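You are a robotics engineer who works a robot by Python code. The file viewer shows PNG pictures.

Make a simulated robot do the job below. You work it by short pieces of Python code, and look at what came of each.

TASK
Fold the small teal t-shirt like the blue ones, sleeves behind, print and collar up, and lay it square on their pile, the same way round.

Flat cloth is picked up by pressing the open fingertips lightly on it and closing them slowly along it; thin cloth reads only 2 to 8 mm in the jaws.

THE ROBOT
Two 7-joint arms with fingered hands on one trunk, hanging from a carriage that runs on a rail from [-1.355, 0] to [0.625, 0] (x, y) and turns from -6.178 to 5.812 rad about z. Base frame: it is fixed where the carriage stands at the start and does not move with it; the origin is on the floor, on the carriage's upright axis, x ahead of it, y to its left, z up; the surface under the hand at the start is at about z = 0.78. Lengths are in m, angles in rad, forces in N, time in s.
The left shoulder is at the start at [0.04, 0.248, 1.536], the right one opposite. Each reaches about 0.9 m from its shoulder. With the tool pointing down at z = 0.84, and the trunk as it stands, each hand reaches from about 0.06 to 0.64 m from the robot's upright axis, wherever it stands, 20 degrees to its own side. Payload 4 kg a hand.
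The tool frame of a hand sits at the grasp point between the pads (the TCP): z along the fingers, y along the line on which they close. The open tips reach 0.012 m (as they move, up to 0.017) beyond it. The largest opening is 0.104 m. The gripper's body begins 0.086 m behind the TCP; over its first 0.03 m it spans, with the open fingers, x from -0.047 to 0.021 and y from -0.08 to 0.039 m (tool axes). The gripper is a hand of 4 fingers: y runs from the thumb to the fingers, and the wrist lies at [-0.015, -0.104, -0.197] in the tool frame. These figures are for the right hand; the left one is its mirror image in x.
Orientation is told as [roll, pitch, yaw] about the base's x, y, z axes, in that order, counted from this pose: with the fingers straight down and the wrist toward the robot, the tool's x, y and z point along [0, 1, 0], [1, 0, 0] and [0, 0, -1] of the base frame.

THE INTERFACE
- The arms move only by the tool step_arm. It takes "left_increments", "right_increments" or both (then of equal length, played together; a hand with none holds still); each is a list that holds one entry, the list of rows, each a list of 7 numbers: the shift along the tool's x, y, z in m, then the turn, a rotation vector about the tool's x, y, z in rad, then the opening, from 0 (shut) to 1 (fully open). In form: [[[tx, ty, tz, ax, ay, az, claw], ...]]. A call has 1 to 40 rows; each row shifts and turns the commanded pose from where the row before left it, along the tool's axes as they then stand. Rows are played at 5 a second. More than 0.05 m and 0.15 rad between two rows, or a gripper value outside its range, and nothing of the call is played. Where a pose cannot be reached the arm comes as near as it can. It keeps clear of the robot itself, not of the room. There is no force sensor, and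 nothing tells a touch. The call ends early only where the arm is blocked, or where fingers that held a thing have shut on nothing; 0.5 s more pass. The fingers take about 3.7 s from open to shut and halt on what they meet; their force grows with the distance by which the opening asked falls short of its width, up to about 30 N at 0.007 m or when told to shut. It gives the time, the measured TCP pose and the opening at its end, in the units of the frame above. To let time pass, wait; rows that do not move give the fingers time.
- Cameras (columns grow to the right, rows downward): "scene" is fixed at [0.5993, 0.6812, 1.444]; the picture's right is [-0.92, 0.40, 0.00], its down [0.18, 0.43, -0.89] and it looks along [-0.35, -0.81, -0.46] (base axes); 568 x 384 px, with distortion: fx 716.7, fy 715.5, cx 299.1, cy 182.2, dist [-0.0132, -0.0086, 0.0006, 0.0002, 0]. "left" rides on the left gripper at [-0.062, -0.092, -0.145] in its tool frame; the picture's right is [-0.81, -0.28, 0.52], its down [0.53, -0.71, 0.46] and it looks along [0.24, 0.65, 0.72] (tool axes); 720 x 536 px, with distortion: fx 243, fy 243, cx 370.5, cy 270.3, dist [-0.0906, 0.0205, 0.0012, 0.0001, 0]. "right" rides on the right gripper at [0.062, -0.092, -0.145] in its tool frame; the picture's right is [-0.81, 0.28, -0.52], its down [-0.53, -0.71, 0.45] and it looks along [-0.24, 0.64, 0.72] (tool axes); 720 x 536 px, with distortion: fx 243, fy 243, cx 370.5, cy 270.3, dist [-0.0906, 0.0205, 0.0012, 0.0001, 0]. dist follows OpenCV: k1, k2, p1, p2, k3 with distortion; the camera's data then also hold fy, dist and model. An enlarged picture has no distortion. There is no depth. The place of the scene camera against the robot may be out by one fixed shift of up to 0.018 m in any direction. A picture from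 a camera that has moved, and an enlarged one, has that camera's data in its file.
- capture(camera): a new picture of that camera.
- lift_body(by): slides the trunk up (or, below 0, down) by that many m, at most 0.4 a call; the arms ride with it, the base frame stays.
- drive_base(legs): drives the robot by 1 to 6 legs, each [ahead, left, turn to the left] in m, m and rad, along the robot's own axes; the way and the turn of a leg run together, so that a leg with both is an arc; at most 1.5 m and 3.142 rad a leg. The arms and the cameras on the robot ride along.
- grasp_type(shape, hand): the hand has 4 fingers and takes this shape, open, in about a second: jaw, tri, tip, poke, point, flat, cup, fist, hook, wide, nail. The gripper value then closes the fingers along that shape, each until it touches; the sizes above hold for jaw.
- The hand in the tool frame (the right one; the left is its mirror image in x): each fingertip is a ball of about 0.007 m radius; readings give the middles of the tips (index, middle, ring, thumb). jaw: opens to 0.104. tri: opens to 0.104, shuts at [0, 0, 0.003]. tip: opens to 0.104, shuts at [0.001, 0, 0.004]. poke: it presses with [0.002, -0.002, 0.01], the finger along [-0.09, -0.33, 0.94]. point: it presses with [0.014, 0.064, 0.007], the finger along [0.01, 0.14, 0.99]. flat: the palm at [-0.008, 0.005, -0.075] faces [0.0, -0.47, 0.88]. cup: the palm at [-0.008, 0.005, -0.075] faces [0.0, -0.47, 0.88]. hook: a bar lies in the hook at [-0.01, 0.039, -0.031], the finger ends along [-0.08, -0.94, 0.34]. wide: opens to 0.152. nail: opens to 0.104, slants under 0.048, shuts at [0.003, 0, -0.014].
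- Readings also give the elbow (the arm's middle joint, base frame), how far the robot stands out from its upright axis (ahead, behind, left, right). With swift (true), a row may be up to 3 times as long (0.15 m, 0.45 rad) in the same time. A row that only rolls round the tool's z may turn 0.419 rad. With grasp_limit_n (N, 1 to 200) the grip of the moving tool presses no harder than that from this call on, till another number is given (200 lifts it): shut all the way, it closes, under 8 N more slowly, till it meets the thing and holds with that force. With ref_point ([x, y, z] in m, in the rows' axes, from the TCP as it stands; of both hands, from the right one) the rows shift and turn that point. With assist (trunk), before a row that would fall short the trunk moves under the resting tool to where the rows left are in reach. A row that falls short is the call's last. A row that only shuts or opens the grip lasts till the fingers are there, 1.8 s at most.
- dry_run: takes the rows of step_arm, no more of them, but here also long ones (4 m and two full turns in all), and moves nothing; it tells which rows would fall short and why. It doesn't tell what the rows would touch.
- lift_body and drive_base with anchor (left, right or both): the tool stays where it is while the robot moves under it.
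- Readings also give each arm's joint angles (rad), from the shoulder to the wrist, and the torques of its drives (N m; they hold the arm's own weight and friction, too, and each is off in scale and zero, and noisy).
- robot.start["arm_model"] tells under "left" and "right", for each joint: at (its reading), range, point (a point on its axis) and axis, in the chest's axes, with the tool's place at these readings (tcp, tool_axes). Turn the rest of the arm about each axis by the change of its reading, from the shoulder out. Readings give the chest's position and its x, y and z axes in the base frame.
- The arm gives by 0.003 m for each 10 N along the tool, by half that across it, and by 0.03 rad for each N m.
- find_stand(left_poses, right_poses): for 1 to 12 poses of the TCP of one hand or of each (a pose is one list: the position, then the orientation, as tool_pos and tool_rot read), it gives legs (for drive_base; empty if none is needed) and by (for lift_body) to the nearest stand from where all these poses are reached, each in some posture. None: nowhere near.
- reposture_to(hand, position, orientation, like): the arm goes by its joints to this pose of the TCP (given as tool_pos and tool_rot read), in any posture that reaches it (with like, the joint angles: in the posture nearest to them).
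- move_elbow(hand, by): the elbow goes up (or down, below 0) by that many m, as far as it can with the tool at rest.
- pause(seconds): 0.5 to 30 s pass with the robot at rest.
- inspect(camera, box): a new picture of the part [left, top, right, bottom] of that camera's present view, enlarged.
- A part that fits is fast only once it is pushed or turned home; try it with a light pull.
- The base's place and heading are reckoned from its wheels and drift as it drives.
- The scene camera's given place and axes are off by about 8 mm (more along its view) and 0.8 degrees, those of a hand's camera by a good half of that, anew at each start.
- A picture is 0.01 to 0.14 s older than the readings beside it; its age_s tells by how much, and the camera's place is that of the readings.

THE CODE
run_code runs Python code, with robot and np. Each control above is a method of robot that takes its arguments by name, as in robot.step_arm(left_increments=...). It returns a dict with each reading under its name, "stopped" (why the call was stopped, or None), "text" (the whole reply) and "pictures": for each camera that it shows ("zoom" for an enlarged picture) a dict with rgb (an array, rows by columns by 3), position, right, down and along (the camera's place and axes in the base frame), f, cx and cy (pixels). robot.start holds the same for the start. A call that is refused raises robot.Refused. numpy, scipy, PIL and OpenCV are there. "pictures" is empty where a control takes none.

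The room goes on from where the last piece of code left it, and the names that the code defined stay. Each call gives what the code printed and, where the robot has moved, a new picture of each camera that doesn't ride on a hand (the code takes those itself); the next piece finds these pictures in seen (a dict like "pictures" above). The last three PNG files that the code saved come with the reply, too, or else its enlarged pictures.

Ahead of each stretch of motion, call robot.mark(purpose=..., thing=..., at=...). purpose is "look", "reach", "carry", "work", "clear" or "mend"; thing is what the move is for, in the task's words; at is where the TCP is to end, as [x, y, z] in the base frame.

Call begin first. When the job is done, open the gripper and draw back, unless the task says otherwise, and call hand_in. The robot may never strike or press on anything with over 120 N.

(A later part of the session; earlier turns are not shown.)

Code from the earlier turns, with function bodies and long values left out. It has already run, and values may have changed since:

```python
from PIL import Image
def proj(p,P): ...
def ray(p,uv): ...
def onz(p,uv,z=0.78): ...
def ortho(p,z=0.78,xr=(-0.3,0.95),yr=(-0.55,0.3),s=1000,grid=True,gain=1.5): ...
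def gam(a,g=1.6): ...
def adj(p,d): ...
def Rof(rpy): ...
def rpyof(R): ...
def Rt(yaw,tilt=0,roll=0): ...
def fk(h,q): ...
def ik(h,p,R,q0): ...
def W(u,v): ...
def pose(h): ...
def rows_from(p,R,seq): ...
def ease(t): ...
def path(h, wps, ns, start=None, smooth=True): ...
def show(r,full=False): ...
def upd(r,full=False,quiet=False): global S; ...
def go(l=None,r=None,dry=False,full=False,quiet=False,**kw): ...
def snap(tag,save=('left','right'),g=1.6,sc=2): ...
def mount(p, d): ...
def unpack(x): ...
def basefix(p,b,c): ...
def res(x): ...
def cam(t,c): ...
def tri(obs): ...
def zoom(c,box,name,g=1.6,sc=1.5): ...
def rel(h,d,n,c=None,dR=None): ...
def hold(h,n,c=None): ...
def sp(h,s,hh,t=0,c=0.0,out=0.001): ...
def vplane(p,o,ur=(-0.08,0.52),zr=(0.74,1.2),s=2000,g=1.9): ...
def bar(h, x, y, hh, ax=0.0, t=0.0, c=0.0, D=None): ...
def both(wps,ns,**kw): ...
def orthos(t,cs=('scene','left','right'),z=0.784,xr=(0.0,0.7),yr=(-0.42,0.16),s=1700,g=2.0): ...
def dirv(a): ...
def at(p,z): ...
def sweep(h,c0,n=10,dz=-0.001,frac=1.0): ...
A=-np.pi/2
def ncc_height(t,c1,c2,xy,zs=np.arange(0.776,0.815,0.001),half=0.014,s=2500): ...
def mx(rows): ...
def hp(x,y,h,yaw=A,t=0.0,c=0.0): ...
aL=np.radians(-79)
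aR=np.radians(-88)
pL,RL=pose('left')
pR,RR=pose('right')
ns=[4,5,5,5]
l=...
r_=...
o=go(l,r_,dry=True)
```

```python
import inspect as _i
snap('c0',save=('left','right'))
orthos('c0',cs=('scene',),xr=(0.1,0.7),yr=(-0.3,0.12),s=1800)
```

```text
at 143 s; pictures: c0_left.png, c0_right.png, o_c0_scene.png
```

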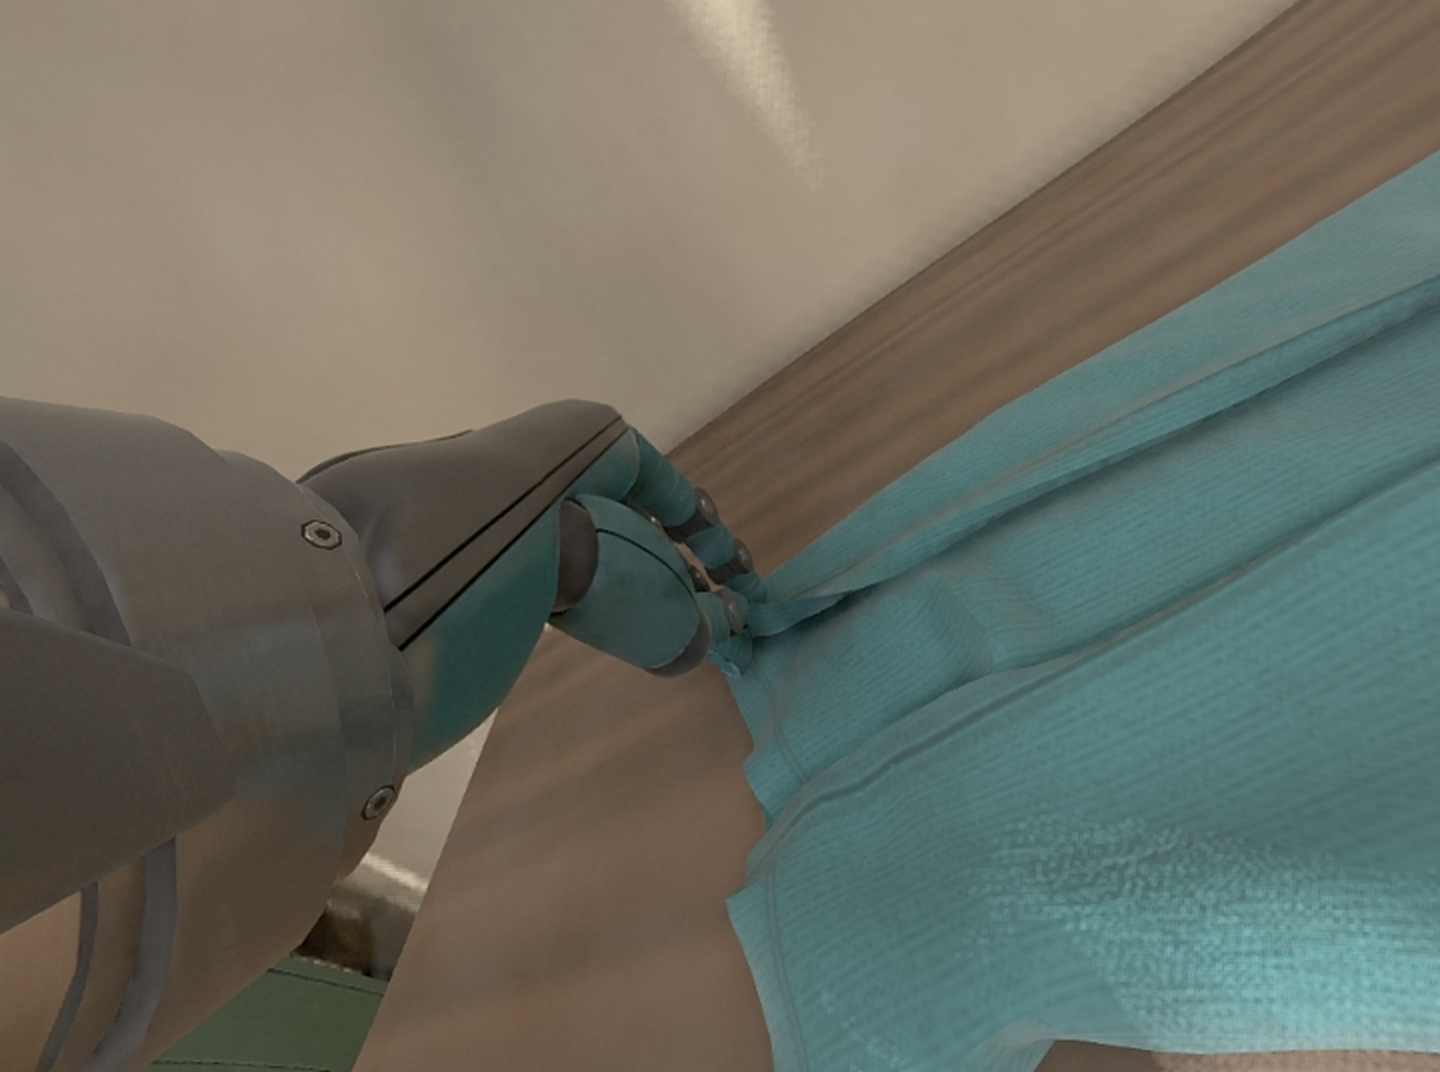

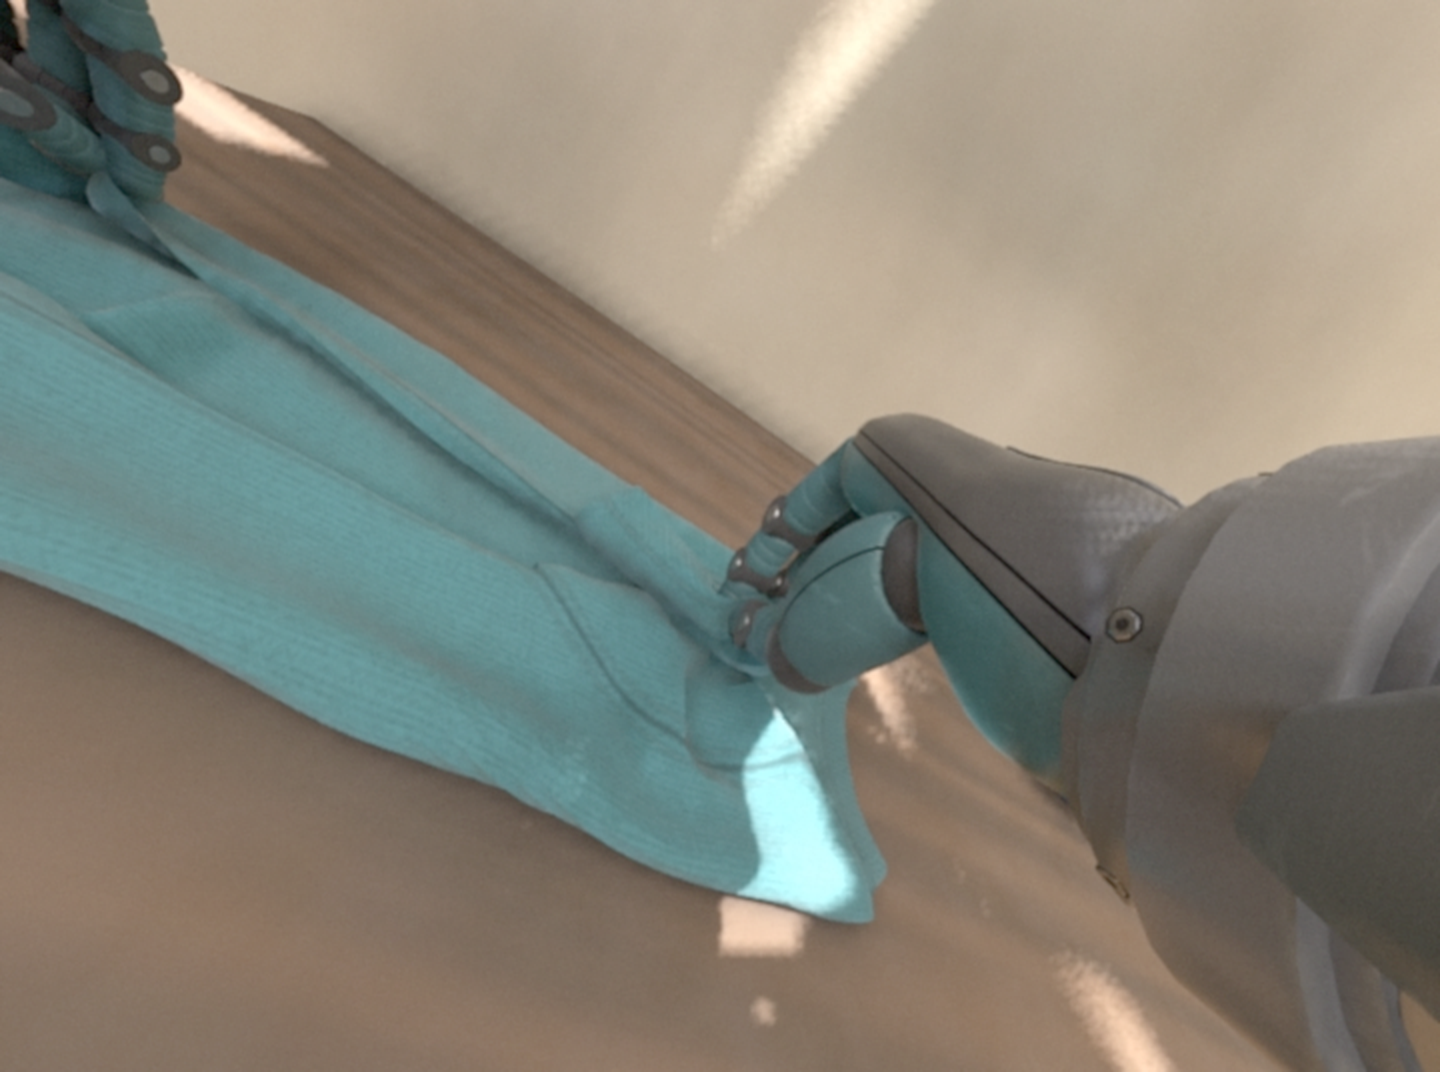

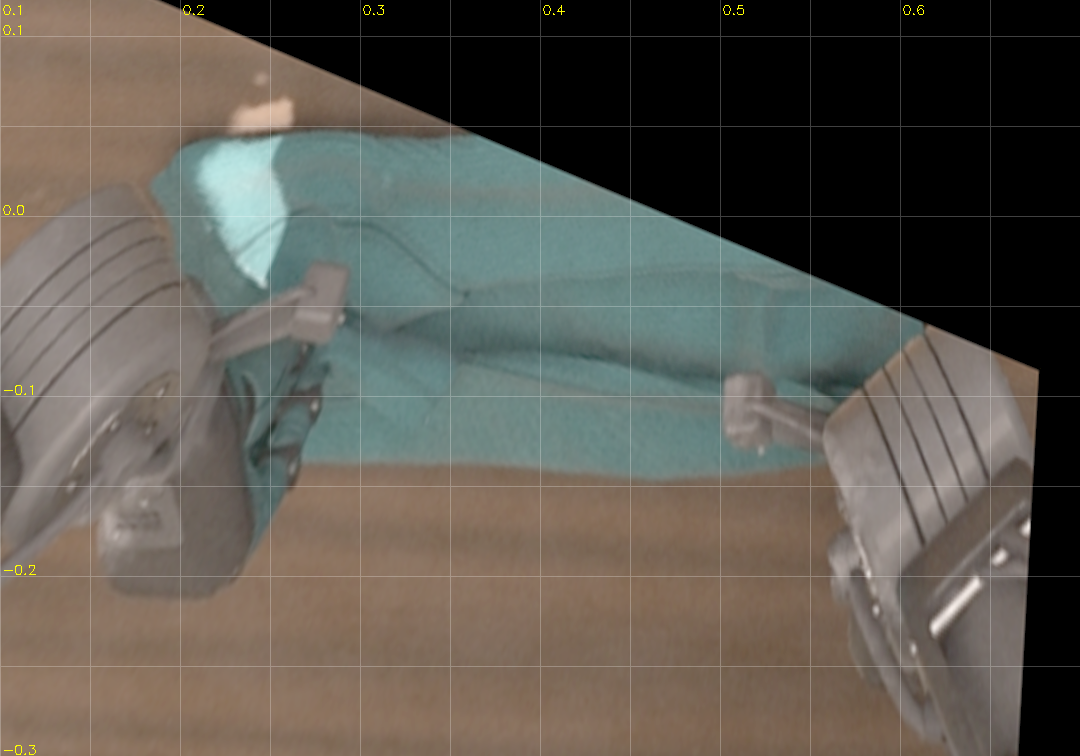

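```python
robot.mark(purpose="work", thing="second side of the teal t-shirt", at=[0.599,-0.066,0.804])
L=path('left',[hp(0.600,-0.066,0.024,t=-0.25)],[4])
R_=path('right',[hp(0.2825,-0.005,0.036,t=-0.28)],[4])
print(mx(L),mx(R_))
o=go(L,R_,dry=True)
if 'every row is in reach' in o['text']:
    go(L,R_)
    snap('c1',save=('left','right'))
    orthos('c1',cs=('scene',),xr=(0.1,0.7),yr=(-0.3,0.12),s=1800)
print({k:v for k,v in o.items() if k not in('pictures','text')})
```

```text
(np.float64(0.007), np.float64(0.035)) (np.float64(0.006), np.float64(0.026))
every row is in reach
left fingertips at the last pose, as now bent (base frame): [[0.593, -0.077, 0.802], [0.613, -0.074, 0.802], [0.628, -0.069, 0.803], [0.6, -0.07, 0.807]]
right fingertips at the last pose, as now bent (base frame): [[0.29, -0.015, 0.814], [0.271, -0.013, 0.815], [0.255, -0.008, 0.816], [0.283, -0.007, 0.818]]
t 144.5 stopped None base [0.3923, 0.0006, -1.634] chest z 1.5569 out [0.25, 0.21, 0.43, 0.39]
left [0.5999, -0.0659, 0.804] [0.002, -0.253, -1.567] w 0.0 elbow [0.749, 0.1029, 1.295]
right [0.2827, -0.0056, 0.8158] [0.0, -0.285, -1.573] w 0.0037 elbow [0.0941, 0.1461, 1.283]
{'stopped': None, 'every row is in reach': '', 'left fingertips at the last pose, as now bent (base frame)': [[0.593, -0.077, 0.802], [0.613, -0.074, 0.802], [0.628, -0.069, 0.803], [0.6, -0.07, 0.807]], 'right fingertips at the last pose, as now bent (base frame)': [[0.29, -0.015, 0.814], [0.271, -0.013, 0.815], [0.255, -0.008, 0.816], [0.283, -0.007, 0.818]]}
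at 145 s; pictures: scene, c1_left.png, c1_right.png, o_c1_scene.png
```

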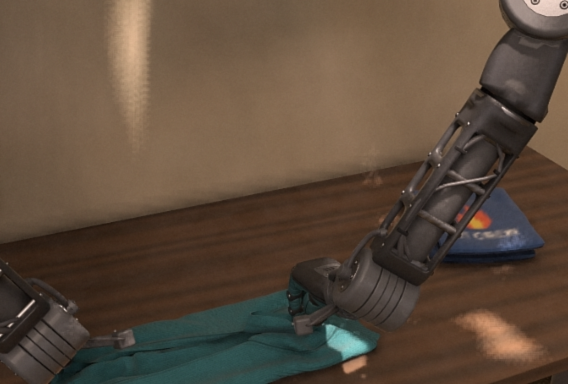

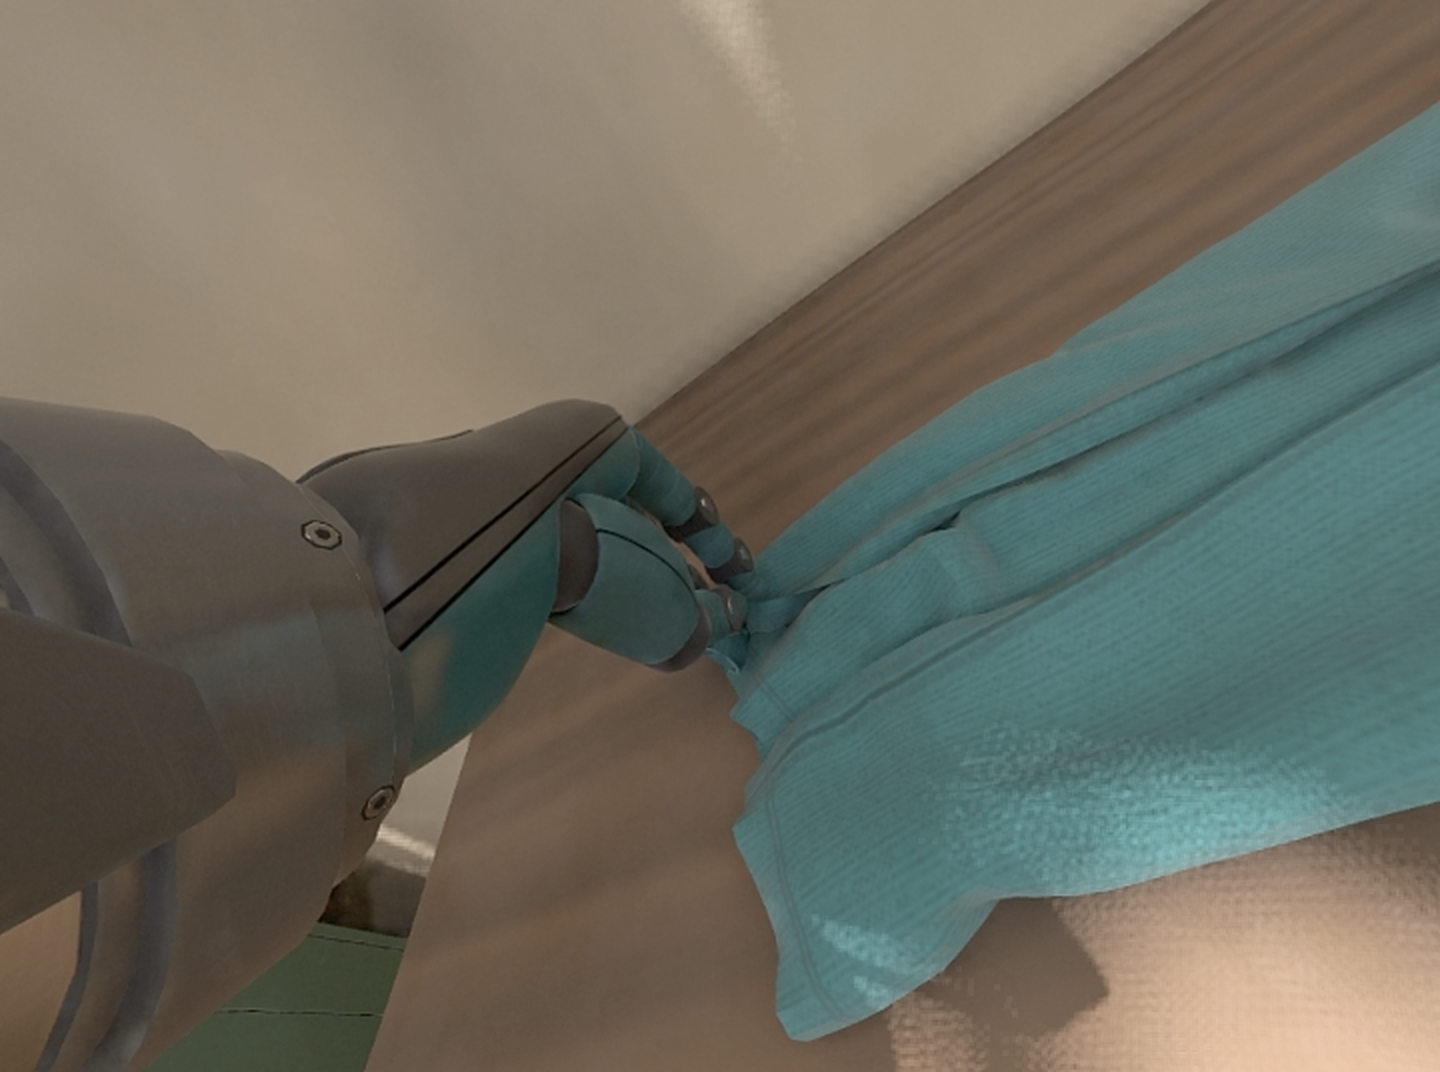

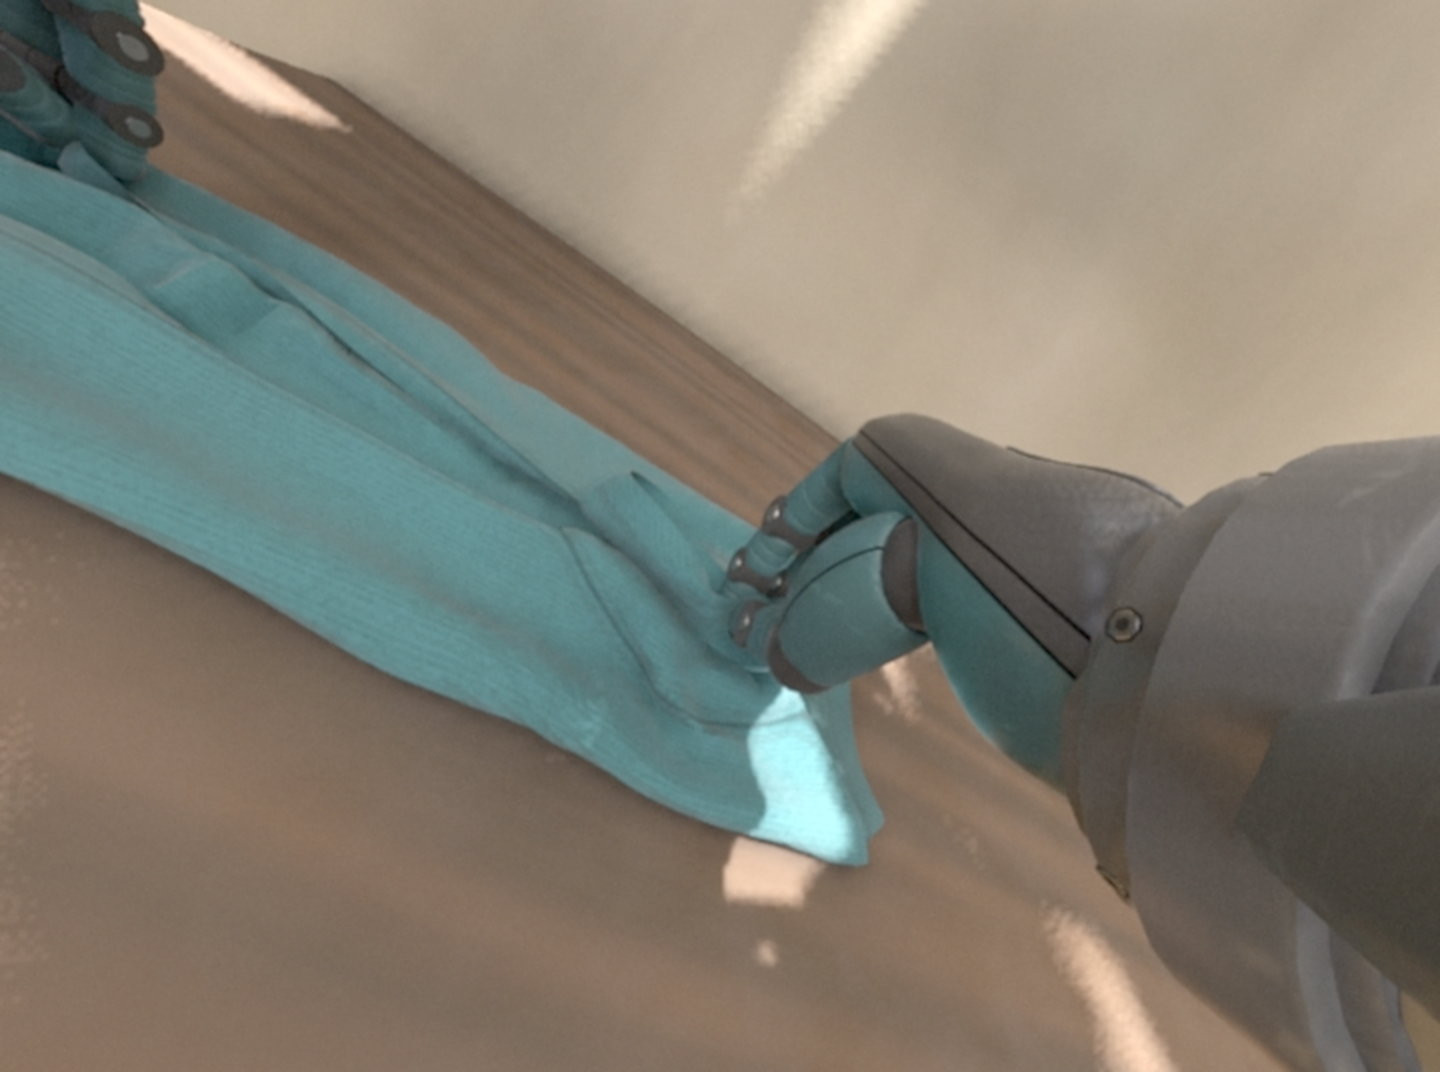

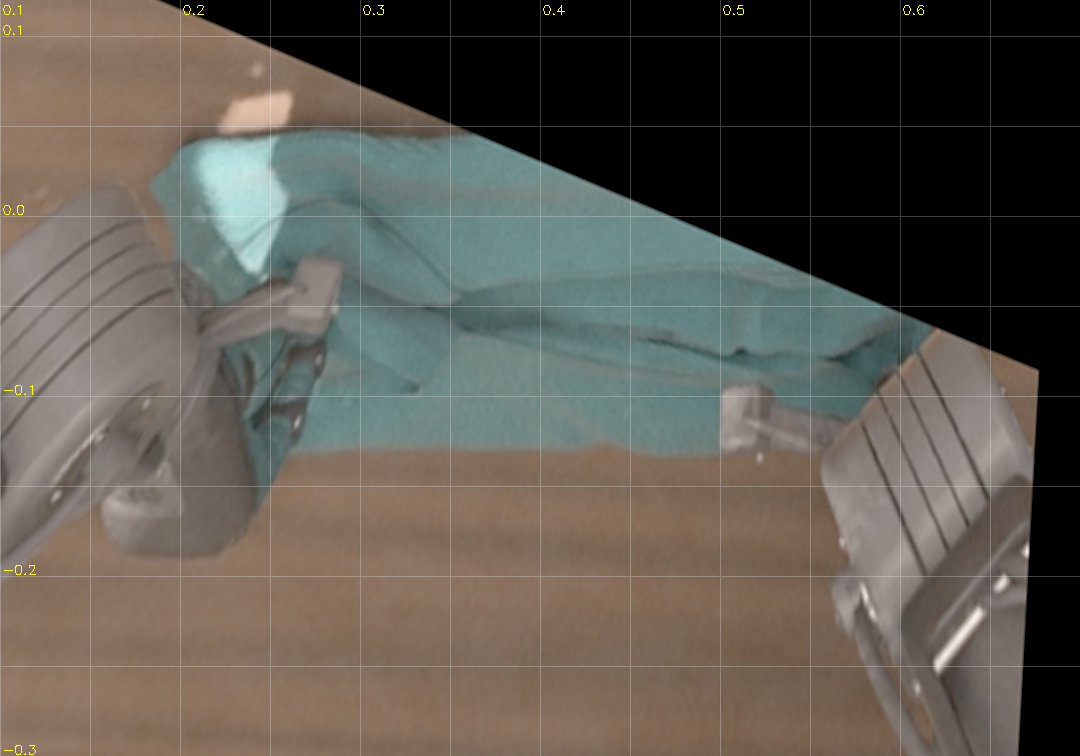

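```python
robot.mark(purpose="clear", thing="second side of the teal t-shirt", at=[0.60,-0.07,0.90])
L=path('left',[hp(0.600,-0.064,0.030,t=-0.15,c=0.30),hp(0.600,-0.066,0.06,t=-0.05,c=0.42),hp(0.600,-0.08,0.125,t=0.0,c=0.5)],[6,3,4])
R_=path('right',[hp(0.2825,-0.003,0.042,t=-0.18,c=0.30),hp(0.2825,-0.008,0.075,t=-0.05,c=0.42),hp(0.2825,-0.05,0.135,t=0.0,c=0.5)],[6,3,4])
print(mx(L),mx(R_))
o=go(L,R_,dry=True)
if 'every row is in reach' in o['text']:
    go(L,R_)
    snap('c2',save=('left','right'))
    orthos('c2',cs=('scene',),xr=(0.1,0.7),yr=(-0.3,0.12),s=1800)
```

```text
(np.float64(0.022), np.float64(0.039)) (np.float64(0.024), np.float64(0.052))
every row is in reach
left fingertips at the last pose, as now bent (base frame): [[0.592, -0.09, 0.9], [0.613, -0.088, 0.901], [0.628, -0.082, 0.904], [0.601, -0.085, 0.906]]
right fingertips at the last pose, as now bent (base frame): [[0.29, -0.059, 0.91], [0.271, -0.058, 0.911], [0.255, -0.053, 0.914], [0.283, -0.053, 0.916]]
t 147.7 stopped None base [0.3923, 0.0006, -1.634] chest z 1.5571 out [0.25, 0.27, 0.47, 0.43]
left [0.6007, -0.0803, 0.905] [0.0, 0.002, -1.576] w 0.051 elbow [0.795, 0.1619, 1.373]
right [0.2824, -0.0503, 0.9143] [0.005, 0.008, -1.569] w 0.0512 elbow [0.0538, 0.2089, 1.347]
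at 148 s; pictures: scene, c2_left.png, c2_right.png, o_c2_scene.png
```

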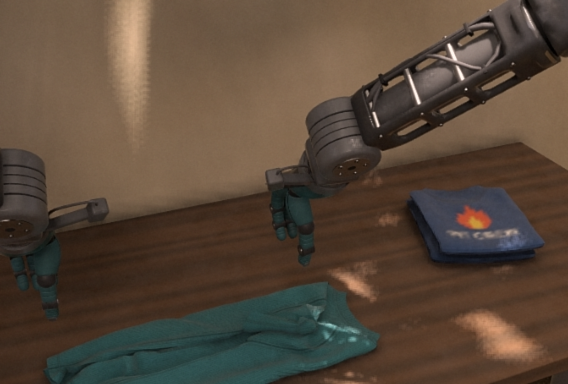

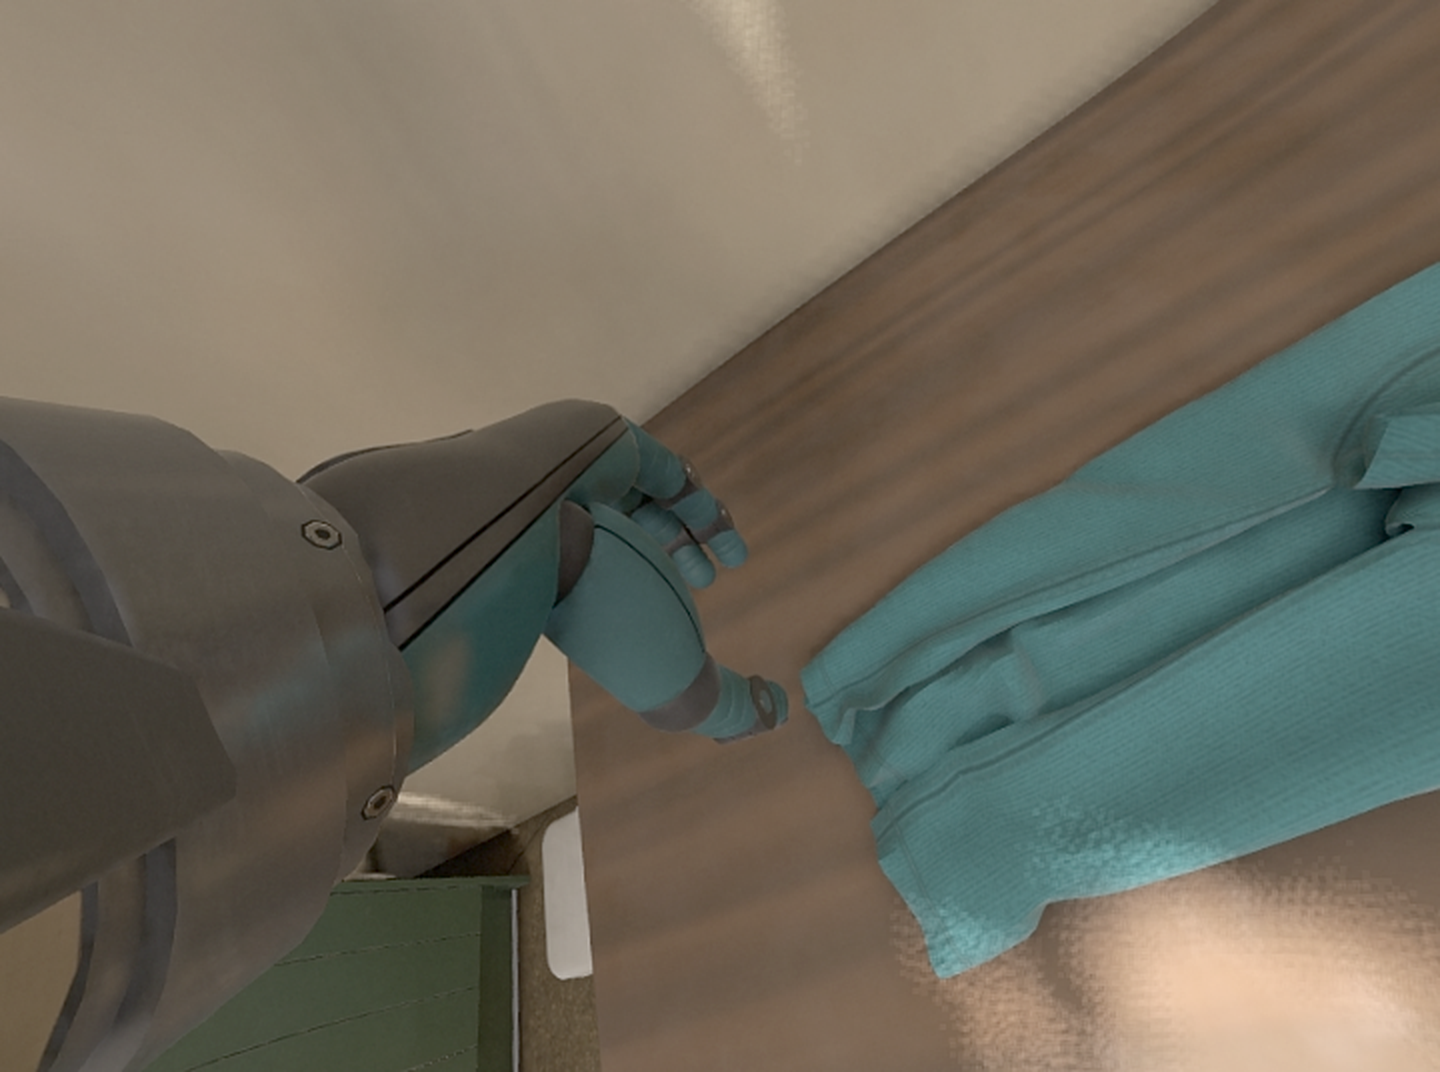

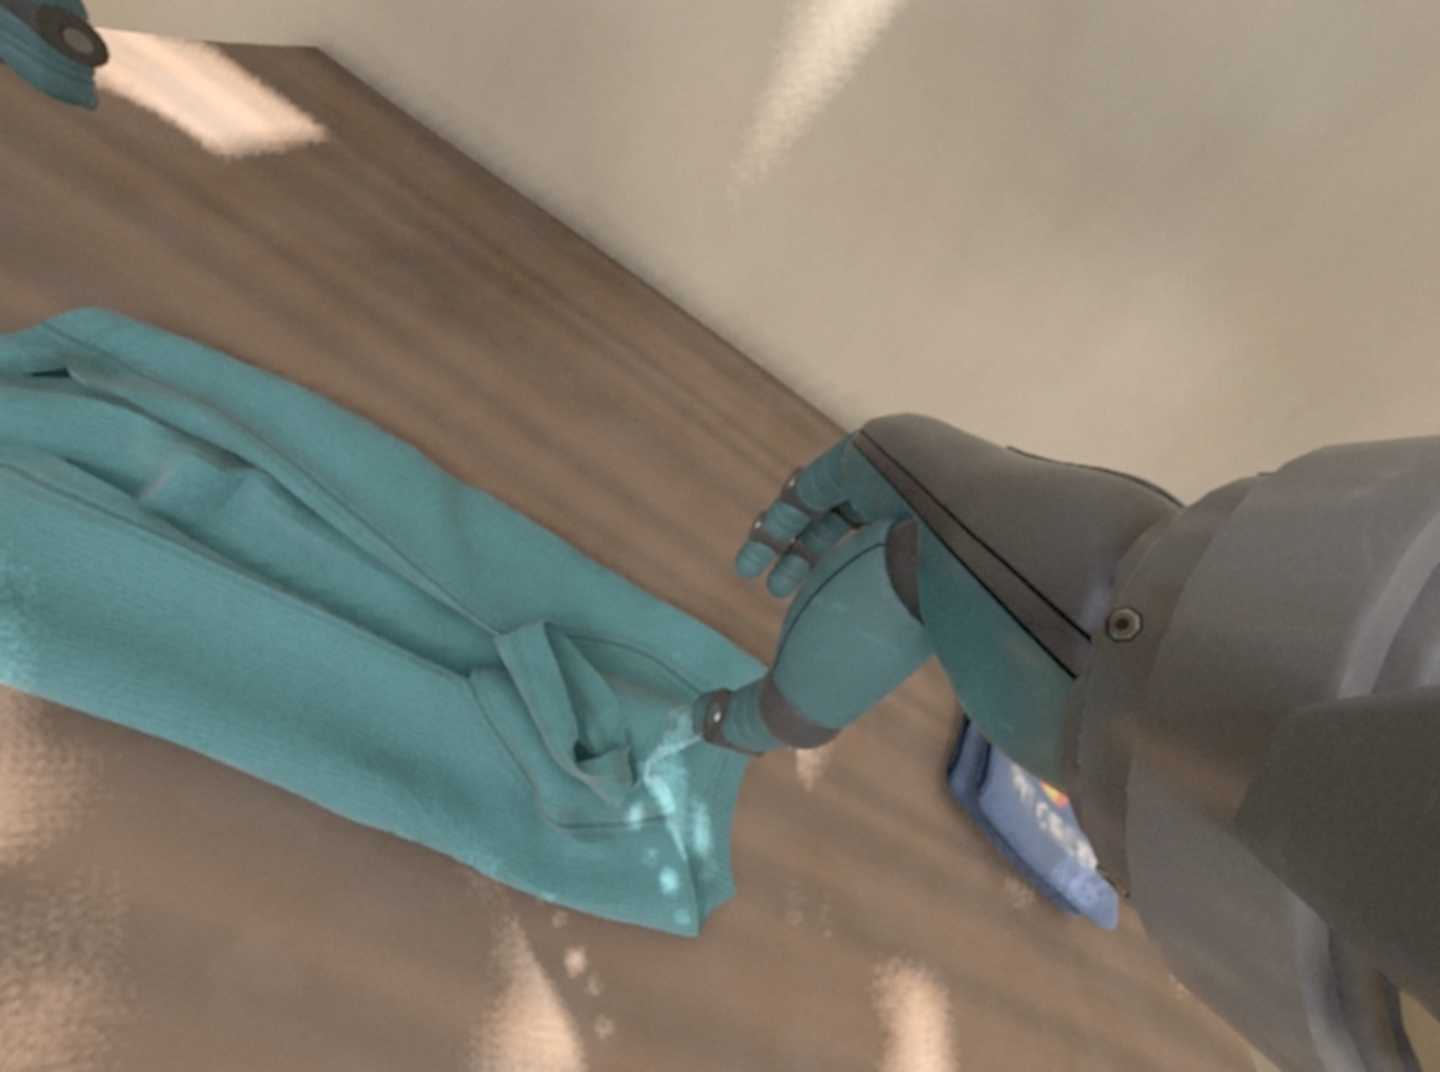

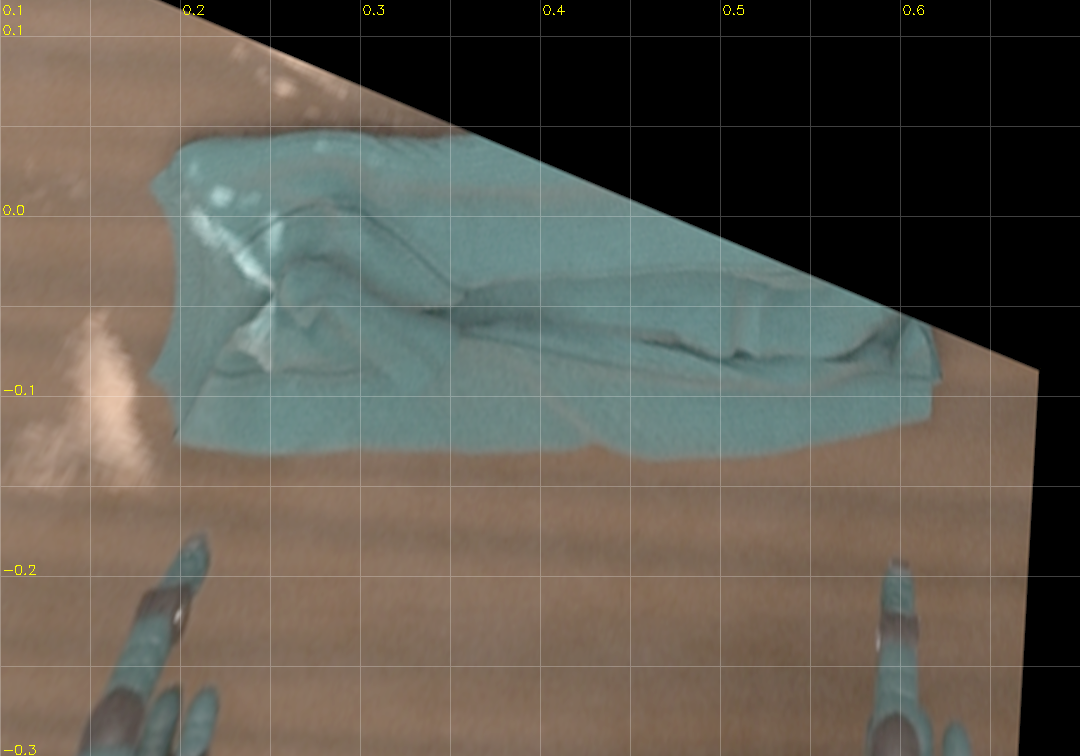

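```python
orthos('c2',cs=('left','right'),xr=(0.15,0.68),yr=(-0.2,0.12),s=2400,z=0.786)
z=zoom('left',[380,280,600,500],'z_hem',g=1.8,sc=1.6)
```

```text
at 148 s; pictures: o_c2_left.png, o_c2_right.png, z_hem.png
```

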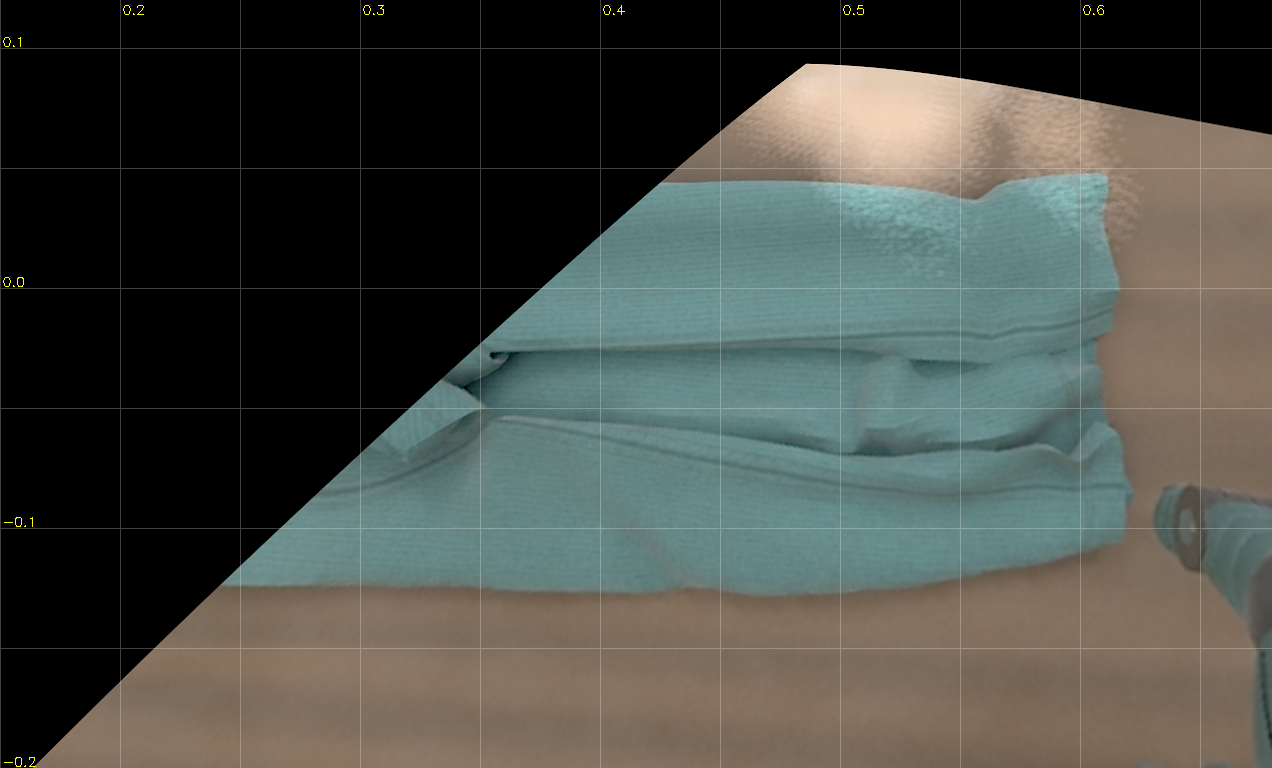

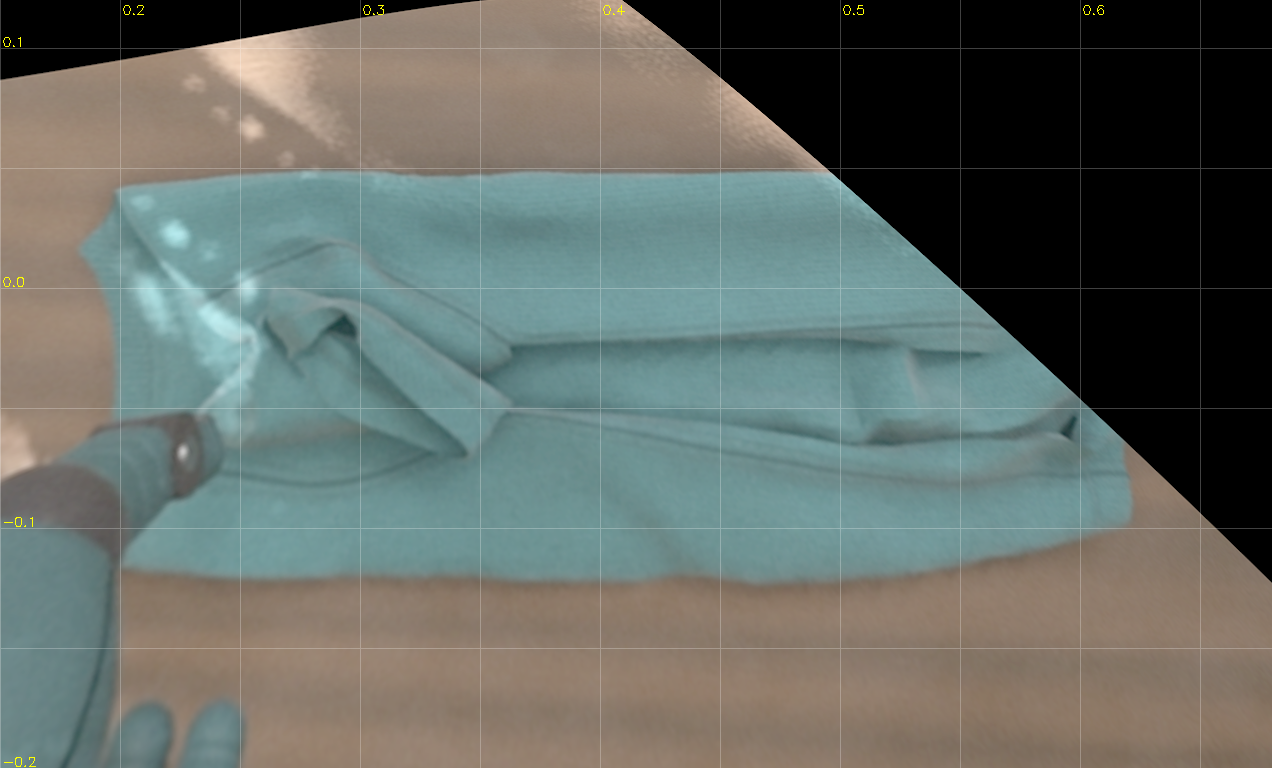

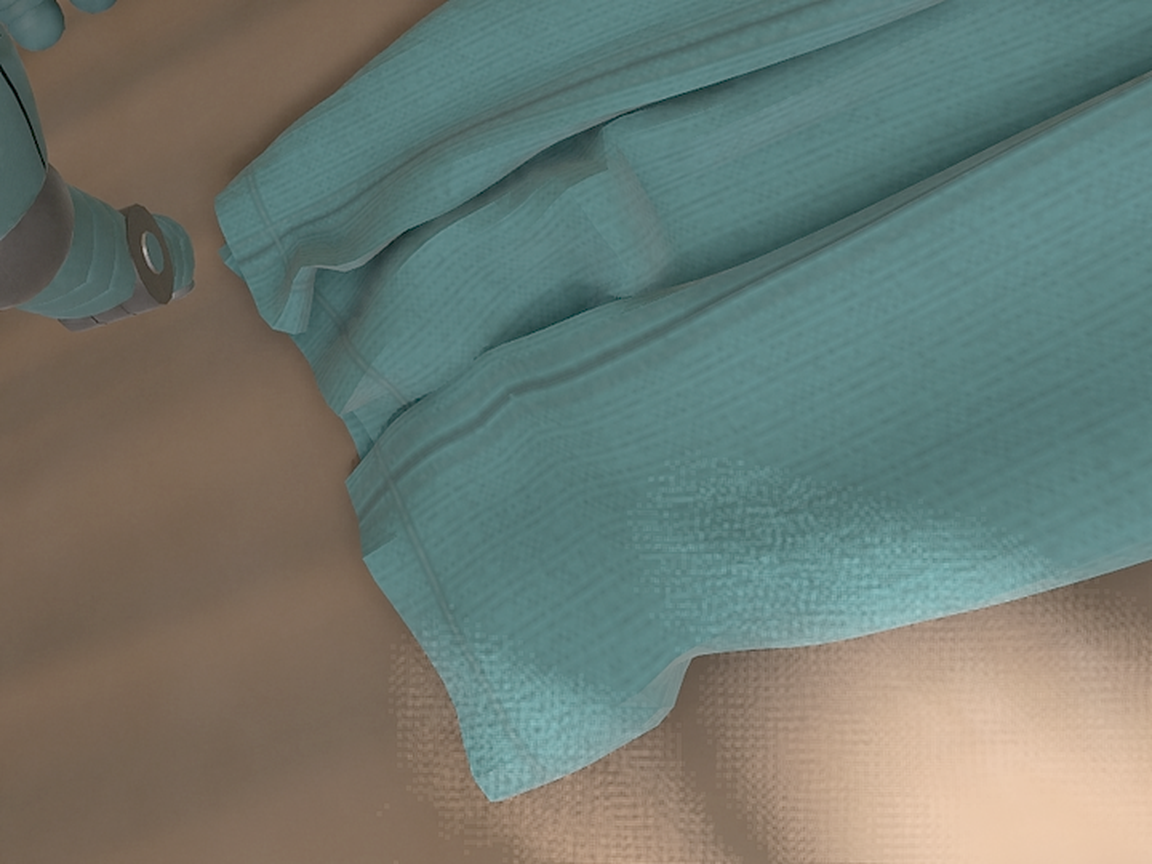

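```python
z=zoom('scene',[390,160,568,280],'z_pile',g=1.9,sc=2.2)
Image.fromarray(ortho(cam('c2','scene'),z=0.811,xr=(-0.28,0.07),yr=(-0.35,0.0),s=2800,gain=2.2)).save('o_pile.png')
for h in ['left','right']:
    m=robot.start['arm_model'][h]
    print(h, m if not isinstance(m,dict) else {k:v for k,v in m.items()})
```

```text
left {'at': [-0.09844, 0.19094, -0.75451, 1.82038, -0.40561, -1.17792, 0.86219], 'range': [[-1.15192, 2.96706], [-0.40143, 2.56563], [-2.56563, 2.56563], [0.03491, 2.51327], [-2.86234, 2.86234], [-2.00713, 2.00713], [-3.00197, 3.00197]], 'point': [[0.04, 0.1765, 0.0], [0.04, 0.2483, 0.0], [0.0306, 0.2667, -0.0951], [0.0306, 0.2892, -0.3232], [0.1135, 0.2111, -0.3486], [0.2841, 0.0442, -0.3374], [0.317, 0.0446, -0.3816]], 'axis': [[0.0, -1.0, 0.0], [0.9952, 0.0, -0.0982], [0.0964, -0.1898, 0.9771], [-0.6953, -0.7153, -0.0703], [-0.714, 0.6986, -0.0467], [-0.6063, -0.6503, -0.4578], [-0.5969, -0.0084, 0.8023]], 'slides': [False, False, False, False, False, False, False], 'tcp': [0.3874, 0.031, -0.5354], 'tool_axes': [[-0.0045, 1.0, 0.0071], [1.0, 0.0045, -0.0061], [-0.0062, 0.0071, -1.0]]}
right {'at': [-0.69743, 0.35919, 0.2063, 2.35811, 0.33859, -1.03777, 0.12723], 'range': [[-1.15192, 2.96706], [-0.40143, 2.56563], [-2.56563, 2.56563], [0.03491, 2.51327], [-2.86234, 2.86234], [-2.00713, 2.00713], [-3.00197, 3.00197]], 'point': [[0.04, -0.1765, 0.0], [0.04, -0.2483, 0.0], [-0.0185, -0.2825, -0.0698], [-0.1306, -0.3682, -0.2505], [-0.0152, -0.3672, -0.2669], [0.221, -0.3401, -0.2421], [0.2539, -0.3396, -0.2862]], 'axis': [[0.0, -1.0, 0.0], [-0.7665, 0.0, 0.6423], [-0.6013, -0.3515, -0.7176], [0.064, -0.9163, 0.3952], [0.9881, 0.1136, 0.1036], [0.1068, -0.9918, 0.0697], [0.5974, 0.0079, -0.8019]], 'slides': [False, False, False, False, False, False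, False], 'tcp': [0.3243, -0.3233, -0.4398], 'tool_axes': [[-0.0051, 1.0, 0.0061], [1.0, 0.0051, -0.0055], [-0.0055, 0.0061, -1.0]]}
at 148 s; pictures: z_pile.png, o_pile.png
```

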